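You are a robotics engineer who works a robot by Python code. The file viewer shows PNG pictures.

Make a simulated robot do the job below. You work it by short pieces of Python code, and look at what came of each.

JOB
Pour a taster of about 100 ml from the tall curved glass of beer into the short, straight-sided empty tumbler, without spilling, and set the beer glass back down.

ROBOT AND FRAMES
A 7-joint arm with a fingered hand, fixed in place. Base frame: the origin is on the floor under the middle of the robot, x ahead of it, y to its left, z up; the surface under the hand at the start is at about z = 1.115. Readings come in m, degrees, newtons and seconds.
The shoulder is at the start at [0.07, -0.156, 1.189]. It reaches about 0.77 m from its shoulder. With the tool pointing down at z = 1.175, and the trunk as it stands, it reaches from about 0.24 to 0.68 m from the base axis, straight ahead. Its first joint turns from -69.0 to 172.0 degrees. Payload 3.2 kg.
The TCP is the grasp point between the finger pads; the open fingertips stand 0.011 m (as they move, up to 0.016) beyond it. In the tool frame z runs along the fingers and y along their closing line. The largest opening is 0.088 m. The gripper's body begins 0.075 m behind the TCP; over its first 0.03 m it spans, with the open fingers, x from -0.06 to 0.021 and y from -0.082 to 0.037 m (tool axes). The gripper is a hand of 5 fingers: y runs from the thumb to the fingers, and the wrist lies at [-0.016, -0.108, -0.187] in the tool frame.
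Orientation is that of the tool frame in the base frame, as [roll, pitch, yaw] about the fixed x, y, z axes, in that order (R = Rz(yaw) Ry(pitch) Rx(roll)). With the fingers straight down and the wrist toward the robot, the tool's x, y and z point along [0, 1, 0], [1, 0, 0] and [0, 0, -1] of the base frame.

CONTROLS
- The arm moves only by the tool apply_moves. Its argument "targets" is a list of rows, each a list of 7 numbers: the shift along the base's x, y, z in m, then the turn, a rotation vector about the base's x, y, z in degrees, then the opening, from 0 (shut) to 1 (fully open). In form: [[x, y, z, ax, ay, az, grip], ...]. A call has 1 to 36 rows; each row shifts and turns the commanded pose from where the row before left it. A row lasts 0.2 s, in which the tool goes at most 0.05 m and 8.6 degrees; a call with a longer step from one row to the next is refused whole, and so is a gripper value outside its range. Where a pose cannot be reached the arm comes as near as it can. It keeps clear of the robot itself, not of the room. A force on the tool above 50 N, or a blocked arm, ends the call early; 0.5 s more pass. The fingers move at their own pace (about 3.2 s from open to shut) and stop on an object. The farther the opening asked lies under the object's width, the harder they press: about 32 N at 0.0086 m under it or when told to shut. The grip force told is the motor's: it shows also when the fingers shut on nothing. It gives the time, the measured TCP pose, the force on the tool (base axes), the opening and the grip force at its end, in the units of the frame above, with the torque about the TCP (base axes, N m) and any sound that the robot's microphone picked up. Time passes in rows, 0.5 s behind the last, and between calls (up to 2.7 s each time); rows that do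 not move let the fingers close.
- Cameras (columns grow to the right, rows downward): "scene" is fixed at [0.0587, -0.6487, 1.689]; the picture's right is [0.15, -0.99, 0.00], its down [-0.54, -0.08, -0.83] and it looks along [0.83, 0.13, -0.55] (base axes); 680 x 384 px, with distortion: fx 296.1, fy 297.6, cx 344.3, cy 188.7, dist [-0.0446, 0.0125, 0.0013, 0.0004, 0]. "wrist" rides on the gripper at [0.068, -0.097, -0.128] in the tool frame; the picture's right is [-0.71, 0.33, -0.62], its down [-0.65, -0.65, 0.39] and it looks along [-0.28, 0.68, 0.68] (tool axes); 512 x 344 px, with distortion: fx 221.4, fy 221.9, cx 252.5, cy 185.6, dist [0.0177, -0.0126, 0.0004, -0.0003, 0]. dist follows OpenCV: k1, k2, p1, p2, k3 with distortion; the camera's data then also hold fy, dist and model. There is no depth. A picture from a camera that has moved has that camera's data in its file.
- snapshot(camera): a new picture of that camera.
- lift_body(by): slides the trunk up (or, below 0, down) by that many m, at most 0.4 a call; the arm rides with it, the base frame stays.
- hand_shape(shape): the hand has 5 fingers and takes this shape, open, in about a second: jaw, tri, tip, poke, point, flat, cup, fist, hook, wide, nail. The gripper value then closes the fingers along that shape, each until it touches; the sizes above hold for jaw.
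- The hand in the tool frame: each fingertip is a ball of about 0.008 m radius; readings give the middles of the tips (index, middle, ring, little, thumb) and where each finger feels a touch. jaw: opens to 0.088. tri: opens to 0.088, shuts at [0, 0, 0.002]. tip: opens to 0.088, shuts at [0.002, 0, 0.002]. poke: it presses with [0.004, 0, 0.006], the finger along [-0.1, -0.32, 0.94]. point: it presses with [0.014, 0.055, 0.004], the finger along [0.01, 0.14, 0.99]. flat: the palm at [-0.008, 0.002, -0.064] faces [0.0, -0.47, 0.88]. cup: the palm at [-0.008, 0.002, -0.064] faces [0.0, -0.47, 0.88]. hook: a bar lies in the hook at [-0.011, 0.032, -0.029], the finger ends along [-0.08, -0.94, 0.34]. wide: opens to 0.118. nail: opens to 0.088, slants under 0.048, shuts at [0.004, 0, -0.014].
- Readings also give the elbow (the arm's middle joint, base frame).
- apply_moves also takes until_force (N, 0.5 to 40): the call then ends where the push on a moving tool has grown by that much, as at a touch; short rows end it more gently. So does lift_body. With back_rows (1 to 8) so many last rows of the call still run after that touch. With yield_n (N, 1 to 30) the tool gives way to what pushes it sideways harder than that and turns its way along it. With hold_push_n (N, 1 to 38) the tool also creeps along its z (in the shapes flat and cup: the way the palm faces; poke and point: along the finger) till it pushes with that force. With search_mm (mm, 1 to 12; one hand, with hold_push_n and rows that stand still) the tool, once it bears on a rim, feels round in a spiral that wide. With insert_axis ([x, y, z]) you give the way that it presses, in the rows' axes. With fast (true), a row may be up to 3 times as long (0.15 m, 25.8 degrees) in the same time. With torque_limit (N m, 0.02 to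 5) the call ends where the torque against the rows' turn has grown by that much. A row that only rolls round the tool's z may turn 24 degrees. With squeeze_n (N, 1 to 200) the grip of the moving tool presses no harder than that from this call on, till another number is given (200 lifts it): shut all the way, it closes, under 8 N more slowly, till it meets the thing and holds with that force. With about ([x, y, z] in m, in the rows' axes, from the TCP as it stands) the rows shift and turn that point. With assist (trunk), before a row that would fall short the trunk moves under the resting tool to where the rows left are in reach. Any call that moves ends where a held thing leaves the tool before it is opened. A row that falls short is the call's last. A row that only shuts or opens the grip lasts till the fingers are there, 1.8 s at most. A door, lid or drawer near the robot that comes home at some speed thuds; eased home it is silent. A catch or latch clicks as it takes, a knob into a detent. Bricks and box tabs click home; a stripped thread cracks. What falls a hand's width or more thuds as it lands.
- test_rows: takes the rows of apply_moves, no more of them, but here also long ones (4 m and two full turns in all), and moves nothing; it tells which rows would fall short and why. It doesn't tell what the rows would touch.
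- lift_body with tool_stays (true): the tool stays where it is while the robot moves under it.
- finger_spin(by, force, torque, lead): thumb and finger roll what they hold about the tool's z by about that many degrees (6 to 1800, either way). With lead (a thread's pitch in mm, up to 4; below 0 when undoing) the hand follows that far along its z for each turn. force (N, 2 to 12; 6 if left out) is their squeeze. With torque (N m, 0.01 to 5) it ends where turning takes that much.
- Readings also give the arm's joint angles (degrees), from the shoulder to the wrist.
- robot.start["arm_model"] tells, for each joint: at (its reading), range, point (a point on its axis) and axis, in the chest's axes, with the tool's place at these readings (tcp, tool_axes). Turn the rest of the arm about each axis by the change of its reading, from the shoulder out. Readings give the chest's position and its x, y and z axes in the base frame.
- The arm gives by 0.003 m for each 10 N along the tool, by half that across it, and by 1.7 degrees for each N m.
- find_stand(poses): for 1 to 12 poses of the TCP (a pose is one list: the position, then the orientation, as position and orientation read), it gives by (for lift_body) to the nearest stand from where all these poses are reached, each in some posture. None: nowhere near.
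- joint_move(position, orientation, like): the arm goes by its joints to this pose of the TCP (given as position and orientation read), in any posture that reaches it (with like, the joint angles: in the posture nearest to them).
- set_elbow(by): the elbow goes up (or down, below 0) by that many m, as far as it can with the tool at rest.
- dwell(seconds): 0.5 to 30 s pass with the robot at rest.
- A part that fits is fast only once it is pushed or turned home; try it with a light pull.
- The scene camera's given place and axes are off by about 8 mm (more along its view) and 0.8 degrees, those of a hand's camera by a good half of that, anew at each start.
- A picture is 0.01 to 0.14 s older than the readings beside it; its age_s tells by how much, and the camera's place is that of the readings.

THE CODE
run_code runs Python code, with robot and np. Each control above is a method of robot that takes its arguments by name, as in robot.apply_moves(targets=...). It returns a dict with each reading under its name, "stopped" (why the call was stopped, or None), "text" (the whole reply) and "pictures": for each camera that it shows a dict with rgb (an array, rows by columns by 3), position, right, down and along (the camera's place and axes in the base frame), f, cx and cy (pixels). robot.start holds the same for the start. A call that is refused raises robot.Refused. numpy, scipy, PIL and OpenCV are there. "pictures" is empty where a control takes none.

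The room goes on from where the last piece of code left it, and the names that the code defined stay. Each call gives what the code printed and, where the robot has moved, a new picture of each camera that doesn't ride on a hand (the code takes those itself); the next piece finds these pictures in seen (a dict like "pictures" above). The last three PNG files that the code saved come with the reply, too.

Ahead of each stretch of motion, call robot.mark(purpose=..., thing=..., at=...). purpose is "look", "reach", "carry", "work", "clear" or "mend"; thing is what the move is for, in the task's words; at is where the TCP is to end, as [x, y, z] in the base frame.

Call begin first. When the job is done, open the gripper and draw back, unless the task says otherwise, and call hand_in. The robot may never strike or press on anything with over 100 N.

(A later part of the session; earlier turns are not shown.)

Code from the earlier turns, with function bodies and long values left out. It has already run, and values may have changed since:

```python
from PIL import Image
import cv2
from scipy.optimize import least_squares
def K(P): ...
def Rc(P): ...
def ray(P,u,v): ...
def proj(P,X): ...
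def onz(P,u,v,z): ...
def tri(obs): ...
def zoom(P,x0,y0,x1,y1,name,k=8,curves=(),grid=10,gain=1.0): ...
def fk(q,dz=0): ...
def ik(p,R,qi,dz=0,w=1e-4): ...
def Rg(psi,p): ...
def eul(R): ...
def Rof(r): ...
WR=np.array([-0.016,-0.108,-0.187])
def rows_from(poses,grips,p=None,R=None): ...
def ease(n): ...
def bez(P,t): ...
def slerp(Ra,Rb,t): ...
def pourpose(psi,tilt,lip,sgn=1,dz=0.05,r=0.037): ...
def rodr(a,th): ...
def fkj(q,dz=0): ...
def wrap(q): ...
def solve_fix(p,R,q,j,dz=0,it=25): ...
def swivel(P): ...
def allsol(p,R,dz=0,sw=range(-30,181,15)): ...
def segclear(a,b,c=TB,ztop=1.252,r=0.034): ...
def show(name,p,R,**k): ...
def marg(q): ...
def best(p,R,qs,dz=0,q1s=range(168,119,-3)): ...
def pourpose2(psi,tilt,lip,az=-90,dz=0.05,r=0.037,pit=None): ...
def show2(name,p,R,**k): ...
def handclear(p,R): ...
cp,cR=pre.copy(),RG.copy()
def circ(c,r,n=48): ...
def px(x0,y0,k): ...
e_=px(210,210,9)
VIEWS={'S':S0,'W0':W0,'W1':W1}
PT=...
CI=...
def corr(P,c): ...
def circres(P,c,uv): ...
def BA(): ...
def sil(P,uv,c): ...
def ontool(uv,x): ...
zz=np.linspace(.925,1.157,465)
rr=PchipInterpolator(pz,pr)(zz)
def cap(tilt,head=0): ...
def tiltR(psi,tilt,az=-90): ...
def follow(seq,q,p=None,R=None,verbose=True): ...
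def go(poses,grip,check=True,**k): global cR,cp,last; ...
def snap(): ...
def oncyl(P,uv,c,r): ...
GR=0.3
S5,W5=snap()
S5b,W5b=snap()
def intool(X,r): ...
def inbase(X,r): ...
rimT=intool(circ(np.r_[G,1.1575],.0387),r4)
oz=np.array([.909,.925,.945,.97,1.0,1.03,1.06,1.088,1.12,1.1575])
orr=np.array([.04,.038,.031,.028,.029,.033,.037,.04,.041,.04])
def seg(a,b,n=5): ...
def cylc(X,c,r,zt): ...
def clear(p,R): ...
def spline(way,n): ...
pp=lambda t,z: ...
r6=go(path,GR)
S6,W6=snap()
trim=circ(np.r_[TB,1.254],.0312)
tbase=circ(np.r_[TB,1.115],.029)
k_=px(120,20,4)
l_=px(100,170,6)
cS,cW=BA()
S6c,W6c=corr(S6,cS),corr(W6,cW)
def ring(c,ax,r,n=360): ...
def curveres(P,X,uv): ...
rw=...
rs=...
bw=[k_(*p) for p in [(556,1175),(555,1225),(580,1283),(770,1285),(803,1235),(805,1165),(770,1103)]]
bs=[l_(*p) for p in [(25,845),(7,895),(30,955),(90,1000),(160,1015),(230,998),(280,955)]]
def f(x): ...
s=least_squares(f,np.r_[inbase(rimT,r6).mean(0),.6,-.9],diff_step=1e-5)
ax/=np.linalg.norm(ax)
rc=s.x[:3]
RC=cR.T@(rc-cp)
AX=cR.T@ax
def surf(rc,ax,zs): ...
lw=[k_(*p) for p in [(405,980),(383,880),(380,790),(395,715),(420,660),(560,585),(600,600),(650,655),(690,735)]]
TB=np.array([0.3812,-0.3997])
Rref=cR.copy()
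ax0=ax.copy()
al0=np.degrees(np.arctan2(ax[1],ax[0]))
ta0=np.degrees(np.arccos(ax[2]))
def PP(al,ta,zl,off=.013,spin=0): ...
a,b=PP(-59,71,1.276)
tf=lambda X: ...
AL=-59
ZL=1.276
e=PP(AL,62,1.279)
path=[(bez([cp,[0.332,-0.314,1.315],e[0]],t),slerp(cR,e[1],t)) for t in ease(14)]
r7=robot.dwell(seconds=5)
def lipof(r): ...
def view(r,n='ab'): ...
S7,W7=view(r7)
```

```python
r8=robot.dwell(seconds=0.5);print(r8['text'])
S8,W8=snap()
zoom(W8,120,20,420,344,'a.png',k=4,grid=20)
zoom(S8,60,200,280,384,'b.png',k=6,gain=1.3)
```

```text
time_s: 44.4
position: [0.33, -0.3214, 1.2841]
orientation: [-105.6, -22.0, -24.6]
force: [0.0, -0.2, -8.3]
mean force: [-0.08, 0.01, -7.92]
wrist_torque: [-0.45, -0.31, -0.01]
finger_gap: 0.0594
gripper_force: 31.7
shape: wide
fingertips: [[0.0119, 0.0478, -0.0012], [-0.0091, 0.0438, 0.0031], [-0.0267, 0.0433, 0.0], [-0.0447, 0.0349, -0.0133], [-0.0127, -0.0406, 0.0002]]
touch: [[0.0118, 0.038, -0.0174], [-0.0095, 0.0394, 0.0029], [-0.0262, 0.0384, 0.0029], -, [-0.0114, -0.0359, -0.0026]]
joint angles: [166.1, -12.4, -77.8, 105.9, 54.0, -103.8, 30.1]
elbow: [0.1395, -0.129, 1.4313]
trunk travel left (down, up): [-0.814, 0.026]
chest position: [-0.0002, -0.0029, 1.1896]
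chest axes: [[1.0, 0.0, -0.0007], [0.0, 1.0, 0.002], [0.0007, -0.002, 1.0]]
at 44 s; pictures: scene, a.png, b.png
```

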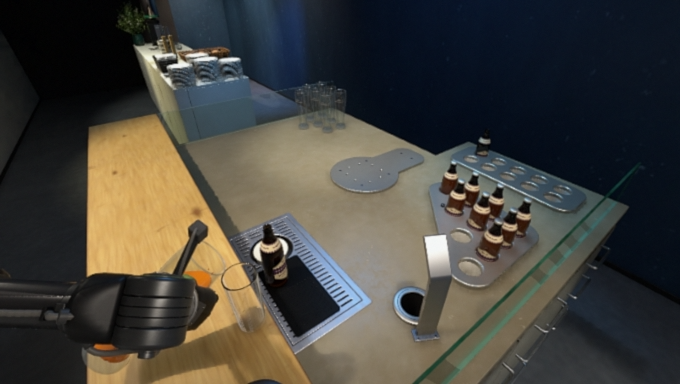

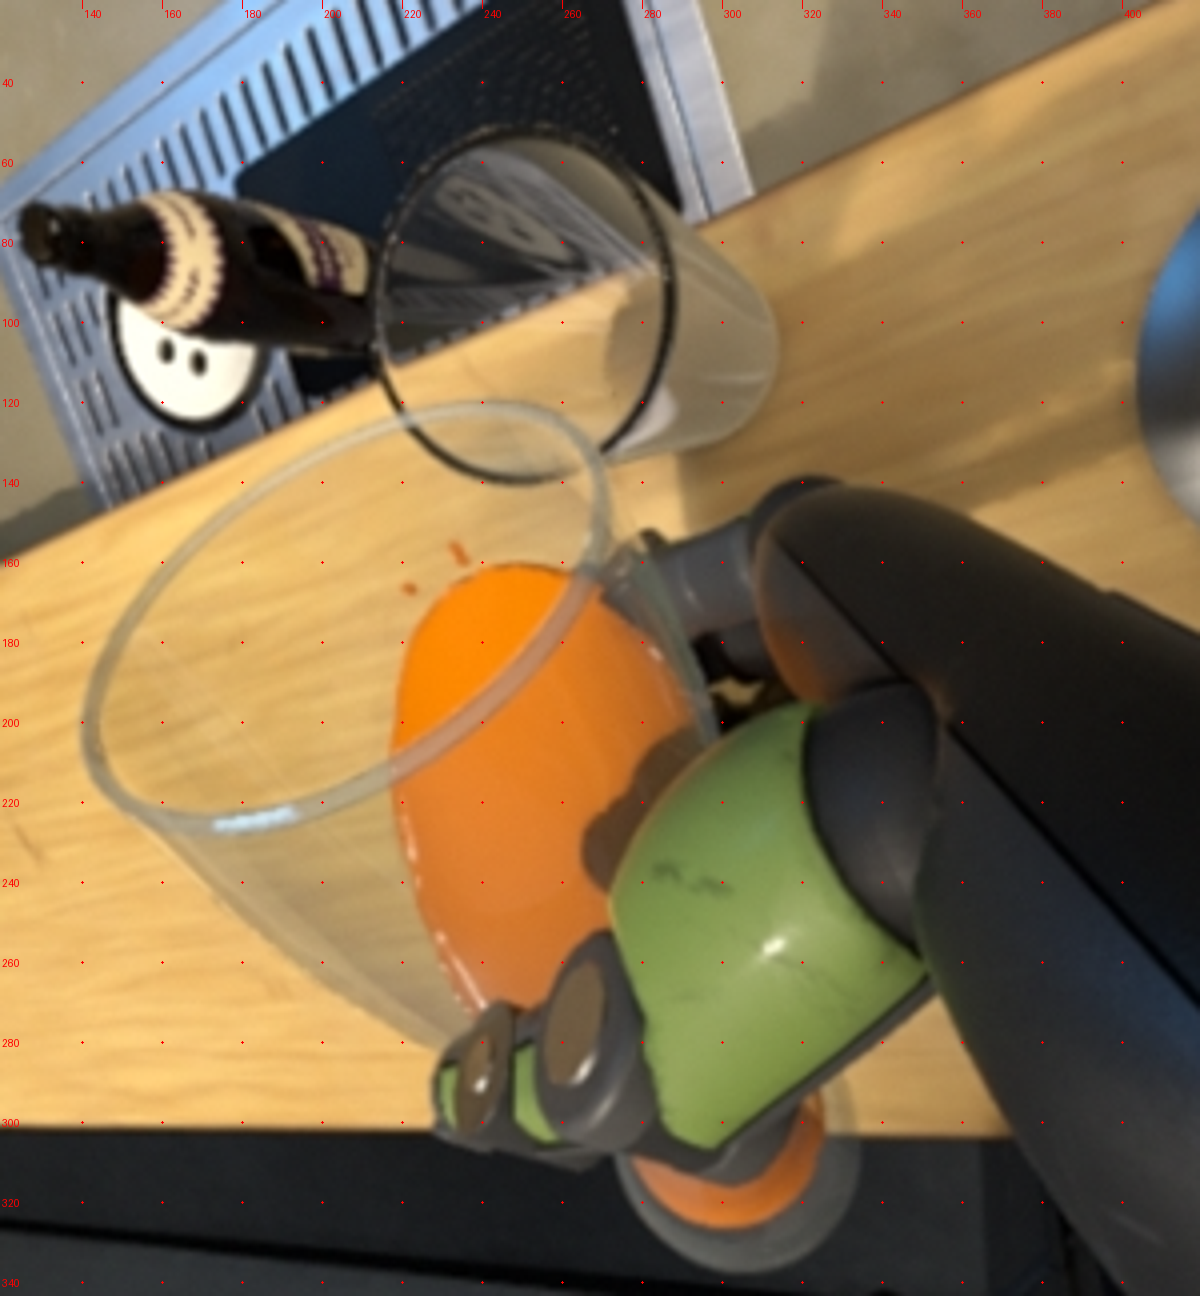

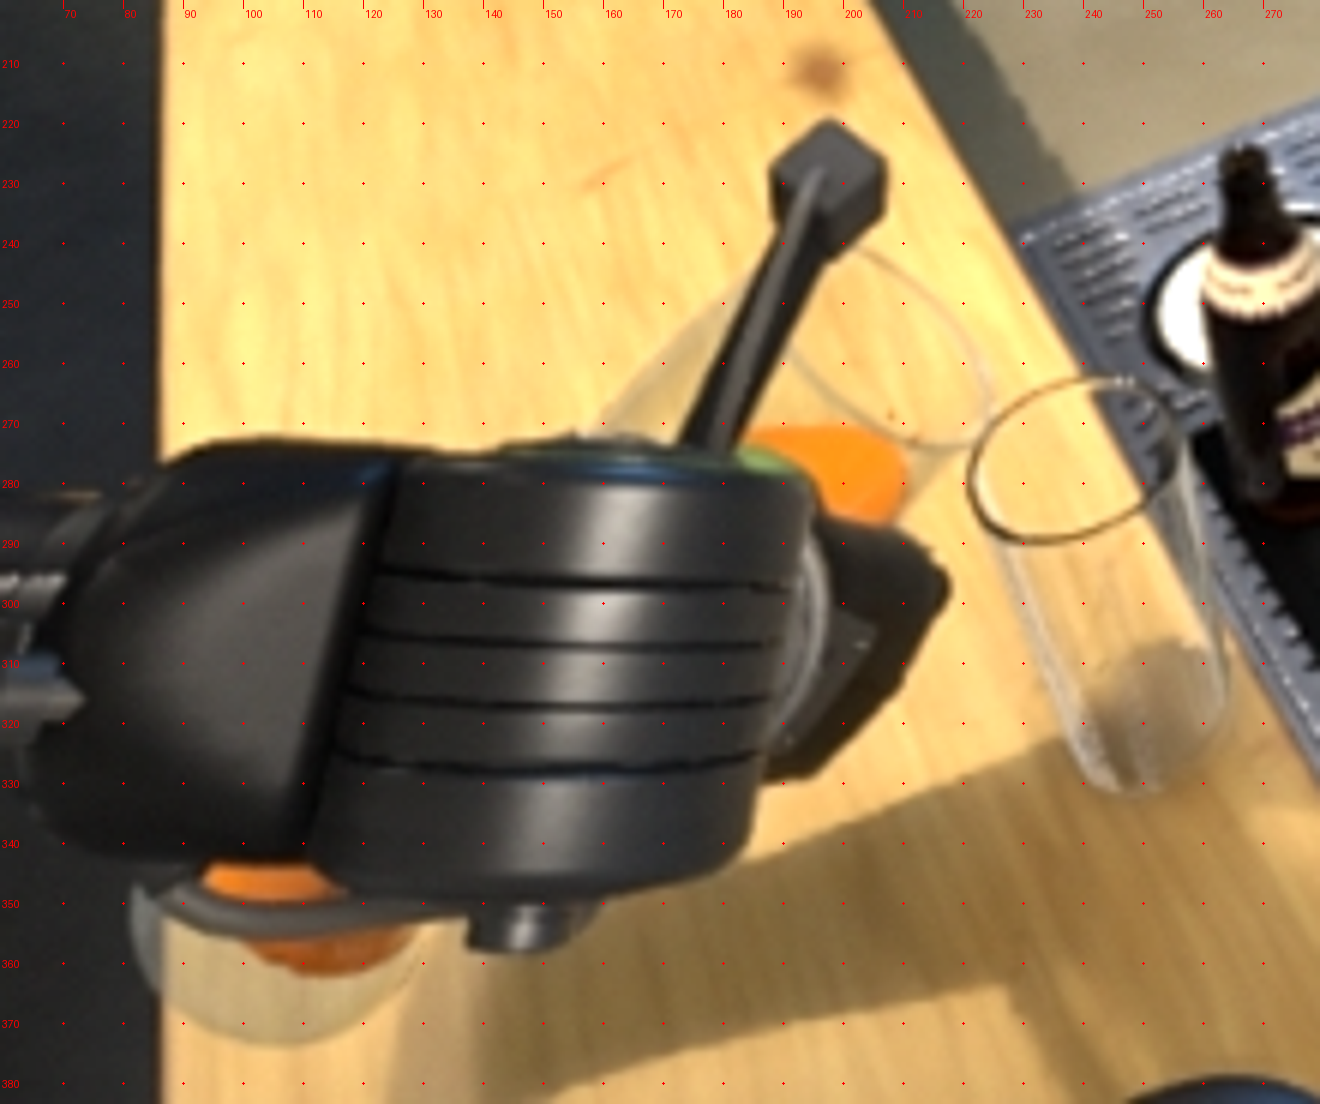

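```python
m_=px(60,200,6)
def fitglass(Wc,Sc_,rw,bw,rs,bs,c0,a0):
    def f(x):
        ax=np.array([x[3],x[4],1.]);ax/=np.linalg.norm(ax);A=ring(x[:3],ax,.0387);B=ring(x[:3]-.2447*ax,ax,.04)
        return np.r_[curveres(Wc,A,rw)/1.5,curveres(Sc_,A,rs),curveres(Wc,B,bw)/1.5,curveres(Sc_,B,bs)]
    s=least_squares(f,np.r_[c0,a0[:2]/a0[2]]);ax=np.r_[s.x[3:],1];ax/=np.linalg.norm(ax)
    print(s.fun.round(1));print('rim centre',s.x[:3],'tilt',np.degrees(np.arccos(ax[2])),'az',np.degrees(np.arctan2(ax[1],ax[0])))
    return s.x[:3],ax
W8c,S8c=corr(W8,cW),corr(S8,cS)
rw=[k_(*p) for p in [(90,730),(115,650),(180,560),(280,475),(400,420),(490,409),(560,425),(598,480),(595,560),(545,650),(460,728),(360,790),(260,820),(180,822),(115,793)]]
bw=[k_(*p) for p in [(615,1165),(635,1220),(685,1260),(750,1273),(815,1252),(855,1195),(858,1140),(840,1085)]]
rs=[m_(*p) for p in [(865,250),(920,285),(965,335),(993,395),(975,440),(930,446),(870,424),(820,383),(790,345)]]
bs=[m_(*p) for p in [(130,905),(140,965),(190,1020),(280,1048),(360,1028),(405,985)]]
rc,ax=fitglass(W8c,S8c,rw,bw,rs,bs,*lipof(r8)[1:])
print('before',RC,AX,'now',cR.T@(rc-cp),cR.T@ax)
u=np.array([0,0,-1.])+ax[2]*ax;u/=np.linalg.norm(u);print('lip',rc+.0385*u,'base low',rc-.248*ax+.04*u)
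lw=[k_(*p) for p in [(392,740),(403,660),(450,588),(520,563),(580,577),(650,640),(700,735),(402,850),(440,950)]]
for zs in np.arange(1.256,1.272,.002): print(round(zs,3),curveres(W8c,surf(rc,ax,zs),lw).round(1),round(cap(np.degrees(np.arccos(ax[2])),zs-(rc[2]-.0383*np.sqrt(1-ax[2]**2)))))
g=lambda P,b:cv2.cvtColor(P['rgb'],cv2.COLOR_RGB2GRAY)[b[1]:b[3],b[0]:b[2]].astype(np.float32)
def shift(A,B,b):
    return cv2.findTransformECC(g(A,b),g(B,b),np.eye(2,3,dtype=np.float32),cv2.MOTION_TRANSLATION,(3,100,1e-6))[1][:,2].round(2)
print(shift(W7,W8,(135,185,215,240)),shift(W7,W8,(270,316,340,342)),shift(W7,W8,(130,60,210,120)))
print(shift(W5,W5b,(255,312,330,343)))
```

```text
[-0.2 -0.8 -0.6  0.   0.2 -0.2  0.1 -0.5  0.3  0.7  0.3  0.4 -0.1 -0.3
 -0.2  0.9  1.   0.9  0.7 -0.9 -1.3 -0.8 -0.7 -0.7 -0.4  0.2 -0.5 -0.8
  0.1  0.3 -0.5 -1.2  0.3  0.6  0.3  0.2  0.  -0. ]
rim centre [ 0.36132674 -0.36457941  1.31763265] tilt 54.987111083468406 az -55.0253715840244
before [ 0.06079958  0.00104736 -0.03342064] [ 0.85028603 -0.02077049 -0.52591087] now [ 0.05601045 -0.00729154 -0.02942058] [ 0.86880096 -0.14469242 -0.47354935]
lip [ 0.3739889  -0.38267991  1.28610027] base low [ 0.2580524  -0.21694927  1.14257908]
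1.256 [13.1 16.6 19.1 17.9 14.7  8.5  3.3 10.1  6.3] 330
1.258 [10.6 13.6 15.6 14.5 11.9  6.9  2.6  8.3  5. ] 343
1.26 [ 8.2 10.7 12.1 11.   9.2  5.4  1.9  6.5  3.7] 355
1.262 [5.9 7.8 8.5 7.6 6.5 4.  1.4 4.7 2.4] 368
1.264 [3.5 4.9 4.8 4.1 4.  2.7 0.9 3.  1.1] 381
1.266 [ 1.2  2.   1.1  0.6  1.6  1.6  0.5  1.2 -0.2] 395
1.268 [-1.  -0.8 -2.6 -2.7 -0.6  0.5  0.2 -0.5 -1.4] 408
1.27 [-3.2 -3.6 -6.3 -6.  -2.7 -0.4 -0.1 -2.2 -2.7] 422
1.272 [ -5.4  -6.4 -10.1  -9.1  -4.5  -1.2  -0.2  -3.8  -3.9] 436
[0. 0.] [0.01 0.  ] [ 0.01 -0.01]
[0.3  0.03]
at 44 s; pictures: none, as the robot has not moved
```

```python
RCold,AXold=RC.copy(),AX.copy()
RC=cR.T@(rc-cp);AX=cR.T@ax;Rref=cR.copy();ax0=ax.copy();al0=np.degrees(np.arctan2(ax[1],ax[0]));ta0=np.degrees(np.arccos(ax[2]))
from scipy.optimize import brentq
def liq(tilt,V):
    V=min(V,cap(tilt));head=brentq(lambda h:cap(tilt,h)-V,-.2,.01);t=np.radians(tilt)
    u=np.clip((rr[-1]-((1.157-zz)*np.cos(t)+head)/np.sin(t))/rr,-1,1);A=rr**2*(np.arccos(u)-u*np.sqrt(1-u*u));M=2/3*rr**3*(1-u*u)**1.5
    return V,(A*zz).sum()/A.sum(),M.sum()/A.sum()
for zg in (1.0876,1.0935):
  o=[]
  for t in (30,40,46.8,50,55,58,62,66,68,70,73):
    V,zc,xc=liq(t,410);tt=np.radians(t)
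    o.append((t,round(float(9.81*(V/1000*((zg-zc)*np.sin(tt)-xc*np.cos(tt))+.42*(zg-1.005)*np.sin(tt))),3)))
  print(o)
def glsT():
    return np.vstack([ring(RC+(z-1.1575)*AX,AX,np.interp(z,oz,orr),24) for z in np.linspace(.909,1.1575,40)])
GLS=glsT()
for al,sp in ((-55,0),(-59,0),(-63,0),(-67,0),(-59,-5),(-59,5)):
    ex=[PP(al,60,1.282,spin=sp),PP(al,66,1.278,spin=sp),PP(al,70,1.278,spin=sp),PP(al,73,1.278,spin=sp),PP(al,76,1.278,spin=sp),PP(al,79,1.278,spin=sp),PP(al,82,1.278,spin=sp)]
    print(al,sp,robot.test_rows(targets=rows_from(ex+ex[-2::-1],GR))['text'].split('\n')[0][:120])
    print([clear(a,b)[:2].tolist() for a,b in ex[:4]],follow(ex[:4],r8['joint angles'],verbose=False)[[0,-1]].round(0).tolist())
```

```text
[(30, 0.326), (40, 0.417), (46.8, 0.471), (50, 0.494), (55, 0.525), (58, 0.542), (62, 0.559), (66, 0.572), (68, 0.575), (70, 0.575), (73, 0.561)]
[(30, 0.35), (40, 0.448), (46.8, 0.506), (50, 0.531), (55, 0.565), (58, 0.582), (62, 0.602), (66, 0.616), (68, 0.619), (70, 0.617), (73, 0.602)]
-55 0 would fall short: row 7 (row 7: joint 1, 6 at its end (1 is at the shoulder); short by 0.004 m and 3.0 degrees; another 
[[0.011, 0.009], [0.011, 0.012], [0.013, 0.013], [0.014, 0.015]] [[165.0, -8.0, -78.0, 101.0, 53.0, -107.0, 33.0], [166.0, -0.0, -74.0, 92.0, 50.0, -114.0, 46.0]]
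-59 0 every row is in reach
[[0.011, 0.009], [0.011, 0.012], [0.013, 0.013], [0.014, 0.015]] [[165.0, -11.0, -78.0, 104.0, 55.0, -105.0, 36.0], [163.0, -4.0, -77.0, 95.0, 55.0, -115.0, 47.0]]
-63 0 every row is in reach
[[0.011, 0.009], [0.011, 0.012], [0.013, 0.013], [0.014, 0.015]] [[164.0, -14.0, -79.0, 107.0, 57.0, -103.0, 39.0], [163.0, -7.0, -77.0, 98.0, 56.0, -112.0, 50.0]]
-67 0 every row is in reach
[[0.011, 0.009], [0.011, 0.012], [0.013, 0.013], [0.014, 0.015]] [[164.0, -17.0, -79.0, 109.0, 59.0, -102.0, 42.0], [163.0, -10.0, -78.0, 101.0, 58.0, -110.0, 52.0]]
-59 -5 every row is in reach
[[0.012, 0.012], [0.011, 0.014], [0.013, 0.016], [0.014, 0.017]] [[163.0, -14.0, -79.0, 104.0, 54.0, -105.0, 39.0], [161.0, -6.0, -78.0, 94.0, 53.0, -115.0, 49.0]]
-59 5 every row is in reach
[[0.011, 0.007], [0.011, 0.009], [0.013, 0.011], [0.014, 0.012]] [[166.0, -8.0, -77.0, 104.0, 56.0, -106.0, 33.0], [164.0, -2.0, -76.0, 97.0, 56.0, -115.0, 44.0]]
at 44 s; pictures: scene
```

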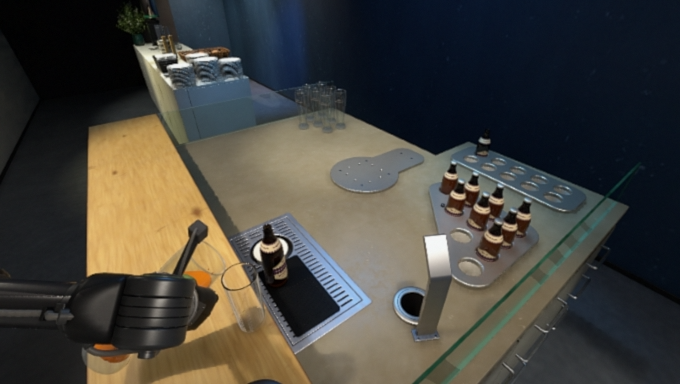

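```python
def lin(e,n): return [(cp+(e[0]-cp)*t,slerp(cR,e[1],t)) for t in ease(n)]
def brief(r): print(r['time_s'],'gap',r['finger_gap'],'tips',r['fingertips'],'tq',r['wrist_torque'],r.get('mean force'))
AL=-61
r9=go(lin(PP(AL,61,1.281,.012,spin=-2),12),GR);brief(r9)
Sa,Wa=snap()
r9=robot.dwell(seconds=1);brief(r9);print(r9['touch'],r9['joint angles'])
S9,W9=view(r9)
print(shift(W8,Wa,(135,185,215,240)),shift(W8,W9,(135,185,215,240)))
```

```text
46.9 gap 0.0594 tips [[0.0119, 0.0478, -0.0012], [-0.0091, 0.0438, 0.0031], [-0.0267, 0.0433, 0.0], [-0.0447, 0.0349, -0.0133], [-0.0127, -0.0406, 0.0002]] tq [-0.52, -0.26, 0.0] None
48.2 gap 0.0594 tips [[0.0119, 0.0478, -0.0012], [-0.0091, 0.0438, 0.0031], [-0.0267, 0.0433, 0.0], [-0.0447, 0.0349, -0.0133], [-0.0127, -0.0406, 0.0002]] tq [-0.51, -0.31, -0.02] [-0.02, -0.1, -8.62]
[[0.0114, 0.0382, -0.0173], [-0.0087, 0.041, 0.0027], [-0.0257, 0.0394, 0.0029], None, [-0.0115, -0.0358, -0.0027]] [164.1, -13.4, -78.4, 105.0, 55.0, -104.6, 39.7]
[-0.33 -0.41] [-0.3  -0.43]
at 48 s; pictures: scene, a.png, b.png
```

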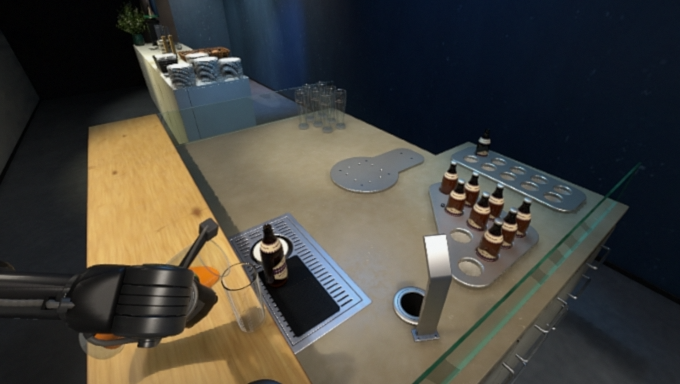

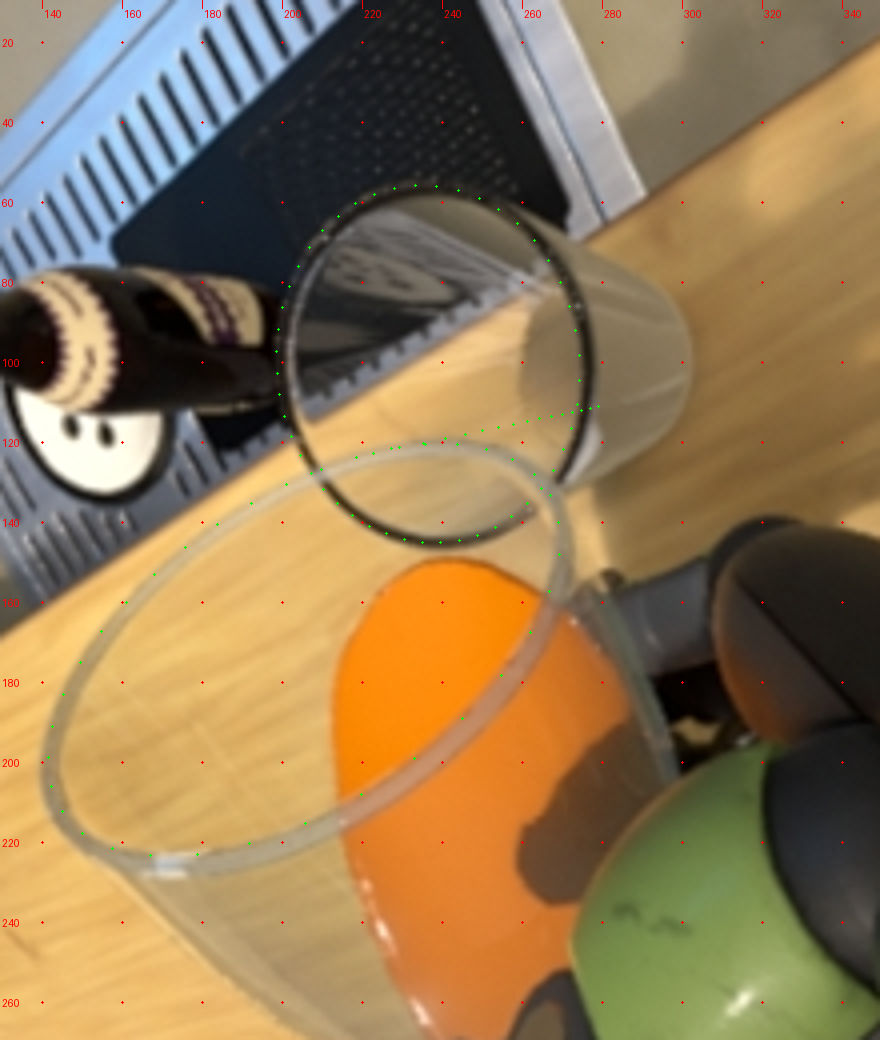

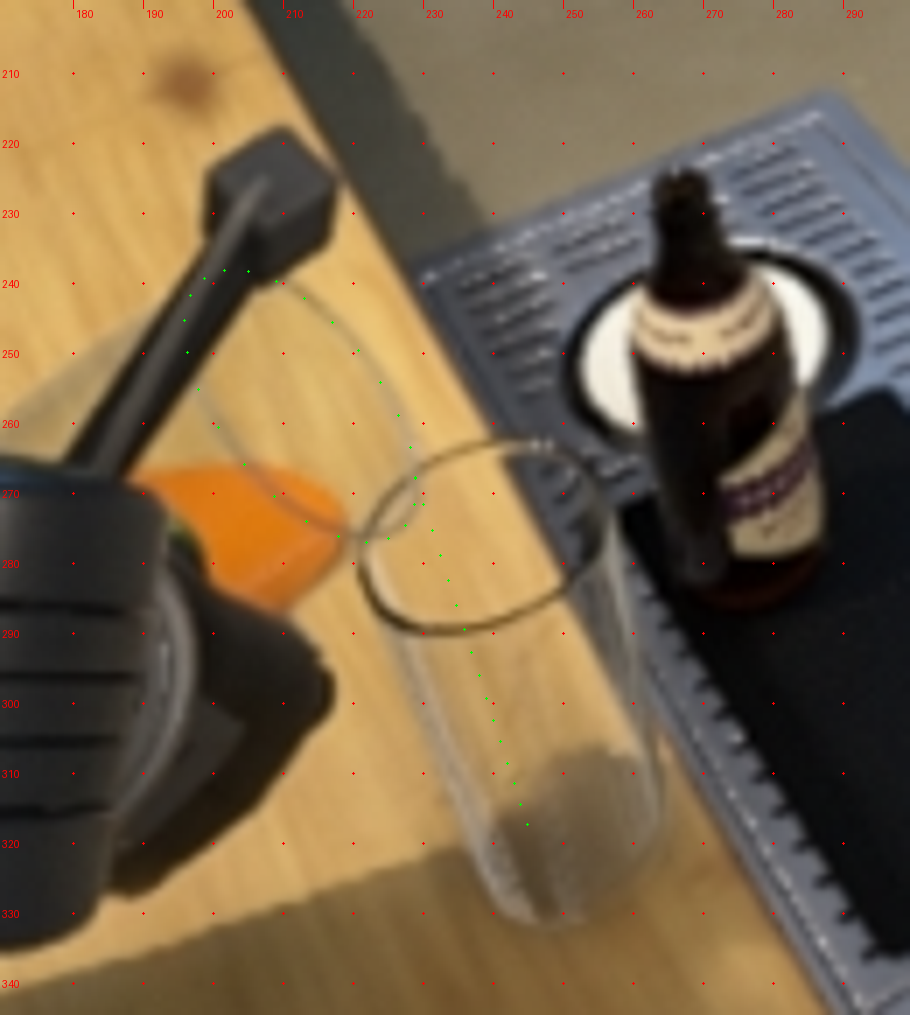

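```python
TA=61
def tiltto(t1,n,zl=1.277,off=.011,al=None):
    global TA,AL,ZLc,OFFc
    al=AL if al is None else al
    path=[PP(AL+(al-AL)*t,TA+(t1-TA)*t,ZLc+(zl-ZLc)*t,OFFc+(off-OFFc)*t,spin=-2) for t in ease(n)]
    r=go(path,GR);TA,AL,ZLc,OFFc=t1,al,zl,off;return r
ZLc,OFFc=1.281,.012
r10=tiltto(70,16,al=-62);brief(r10)
S10a,W10a=view(r10,'cd')
r10=robot.dwell(seconds=1);brief(r10);print(r10['touch'],r10['joint angles'])
S10,W10=view(r10)
import os;Image.open('c.png').save('e.png')
```

```text
51.7 gap 0.0594 tips [[0.0119, 0.0478, -0.0012], [-0.0089, 0.0439, 0.0028], [-0.0267, 0.0433, 0.0], [-0.0447, 0.0349, -0.0133], [-0.0127, -0.0406, 0.0002]] tq [-0.52, -0.27, 0.03] None
53.4 gap 0.0594 tips [[0.0119, 0.0478, -0.0012], [-0.0089, 0.0439, 0.0028], [-0.0267, 0.0433, 0.0], [-0.0447, 0.0349, -0.0133], [-0.0127, -0.0406, 0.0002]] tq [-0.56, -0.24, -0.02] [-0.17, 0.07, -8.33]
[[0.0121, 0.0382, -0.0179], [-0.0093, 0.0398, 0.0033], [-0.026, 0.0394, 0.003], None, [-0.011, -0.036, -0.0027]] [163.2, -8.8, -77.4, 99.5, 55.1, -110.5, 47.8]
at 54 s; pictures: scene, a.png, b.png, e.png
```

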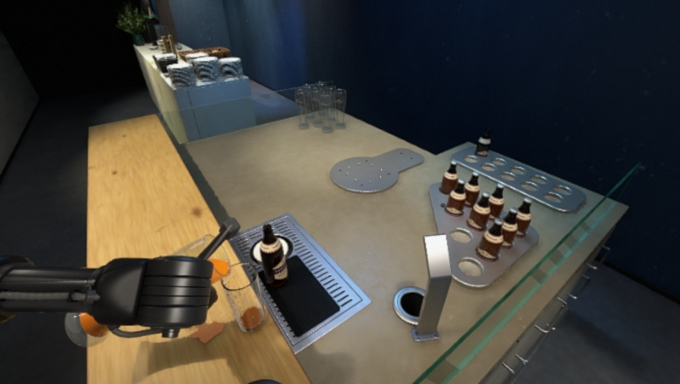

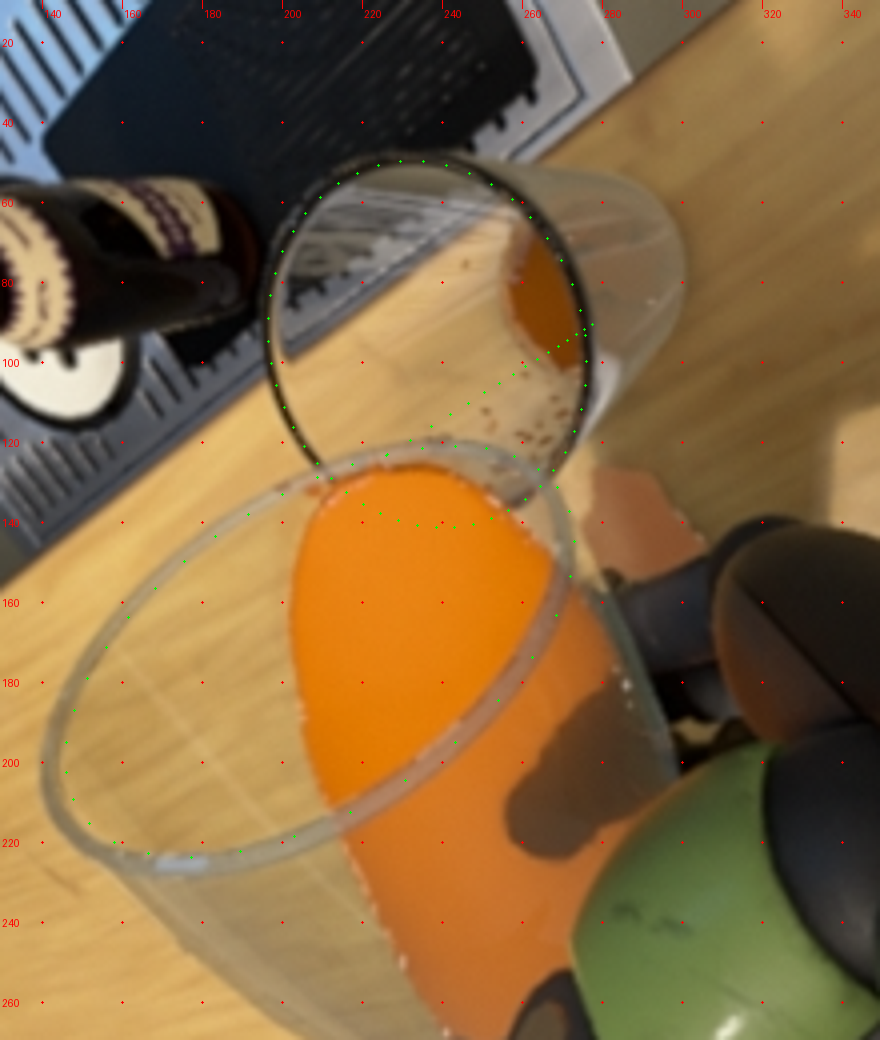

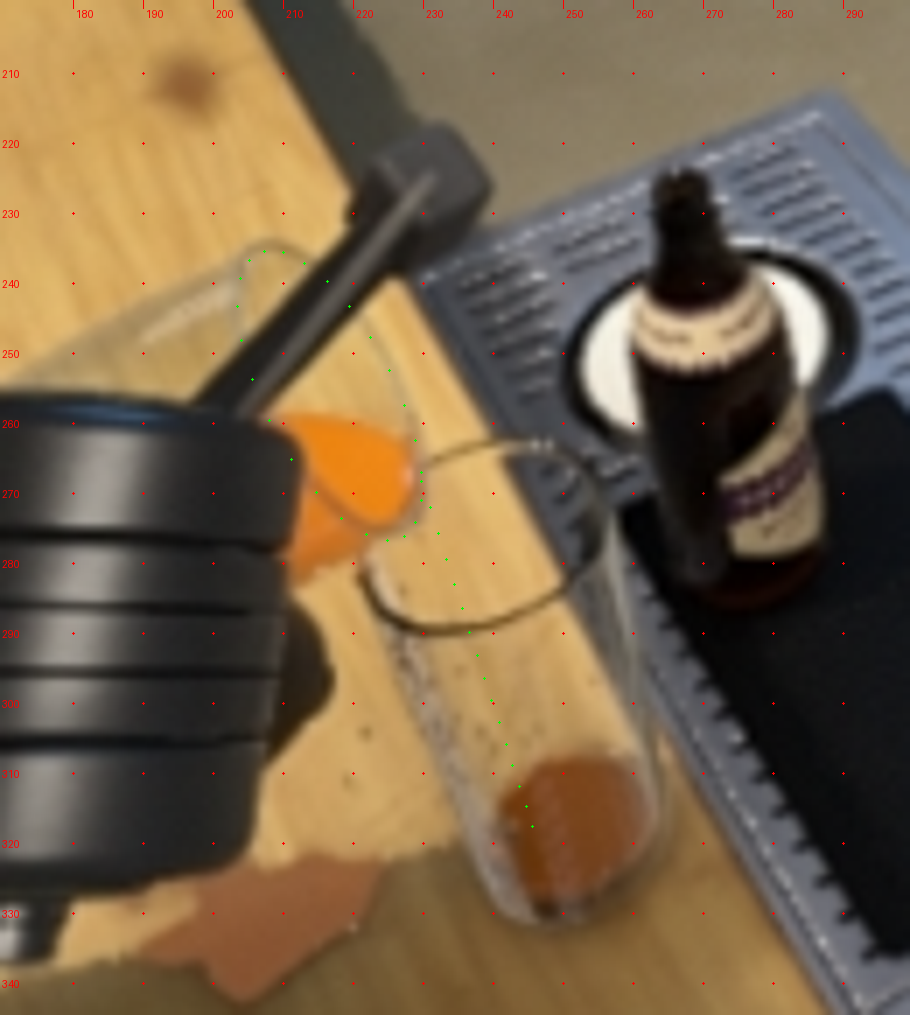

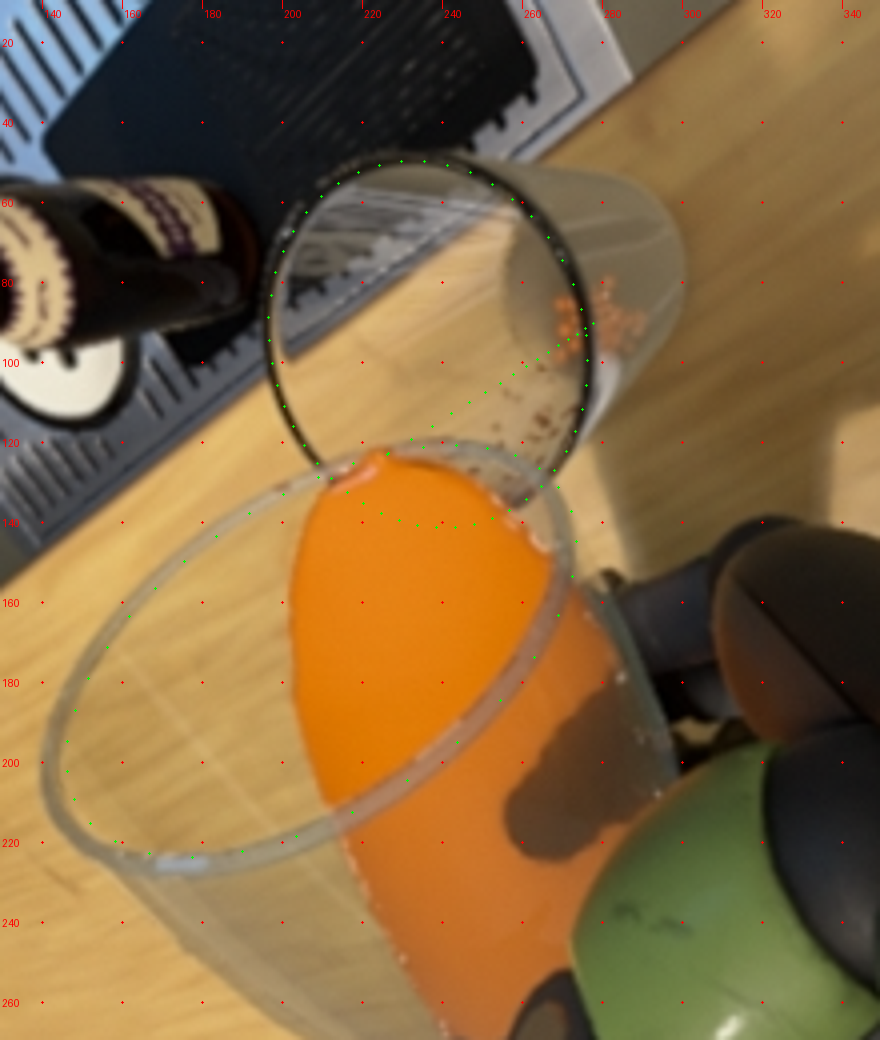

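```python
S11,W11=snap()
ims=[]
for P in (S9,S10a,S10,S11):
    zoom(P,180,255,270,350,'t.png',k=8,gain=1.1);ims.append(np.array(Image.open('t.png')))
Image.fromarray(np.vstack([np.hstack(ims[:2]),np.hstack(ims[2:])])).save('a.png')
ims=[]
for P in (W9,W10a,W10,W11):
    zoom(P,190,45,320,175,'t.png',k=6,gain=1.1);ims.append(np.array(Image.open('t.png')))
Image.fromarray(np.vstack([np.hstack(ims[:2]),np.hstack(ims[2:])])).save('b.png')
Image.fromarray(W11['rgb']).resize((1536,1032),Image.BICUBIC).save('c.png')
n_=px(170,200,7);Sc=corr(S11,cS)
pol=np.array([onz(Sc,*n_(*p),1.115) for p in [(385,860),(315,855),(190,900),(135,950),(200,965),(245,1002),(355,928)]])
print(pol.round(3),cv2.contourArea((pol[:,:2]*100).astype(np.float32)),pol.mean(0),lipof(r10))
```

```text
[[ 0.366 -0.345  1.115]
 [ 0.364 -0.323  1.115]
 [ 0.345 -0.293  1.115]
 [ 0.328 -0.286  1.115]
 [ 0.327 -0.307  1.115]
 [ 0.319 -0.326  1.115]
 [ 0.345 -0.346  1.115]] 17.351868699224724 [ 0.34178493 -0.31807601  1.115     ] (array([ 0.37631601, -0.3901381 ,  1.27793112]), array([ 0.3701447 , -0.37854347,  1.31412131]), array([ 0.44165914, -0.82978691,  0.34116109]))
at 57 s; pictures: t.png, b.png, c.png
```

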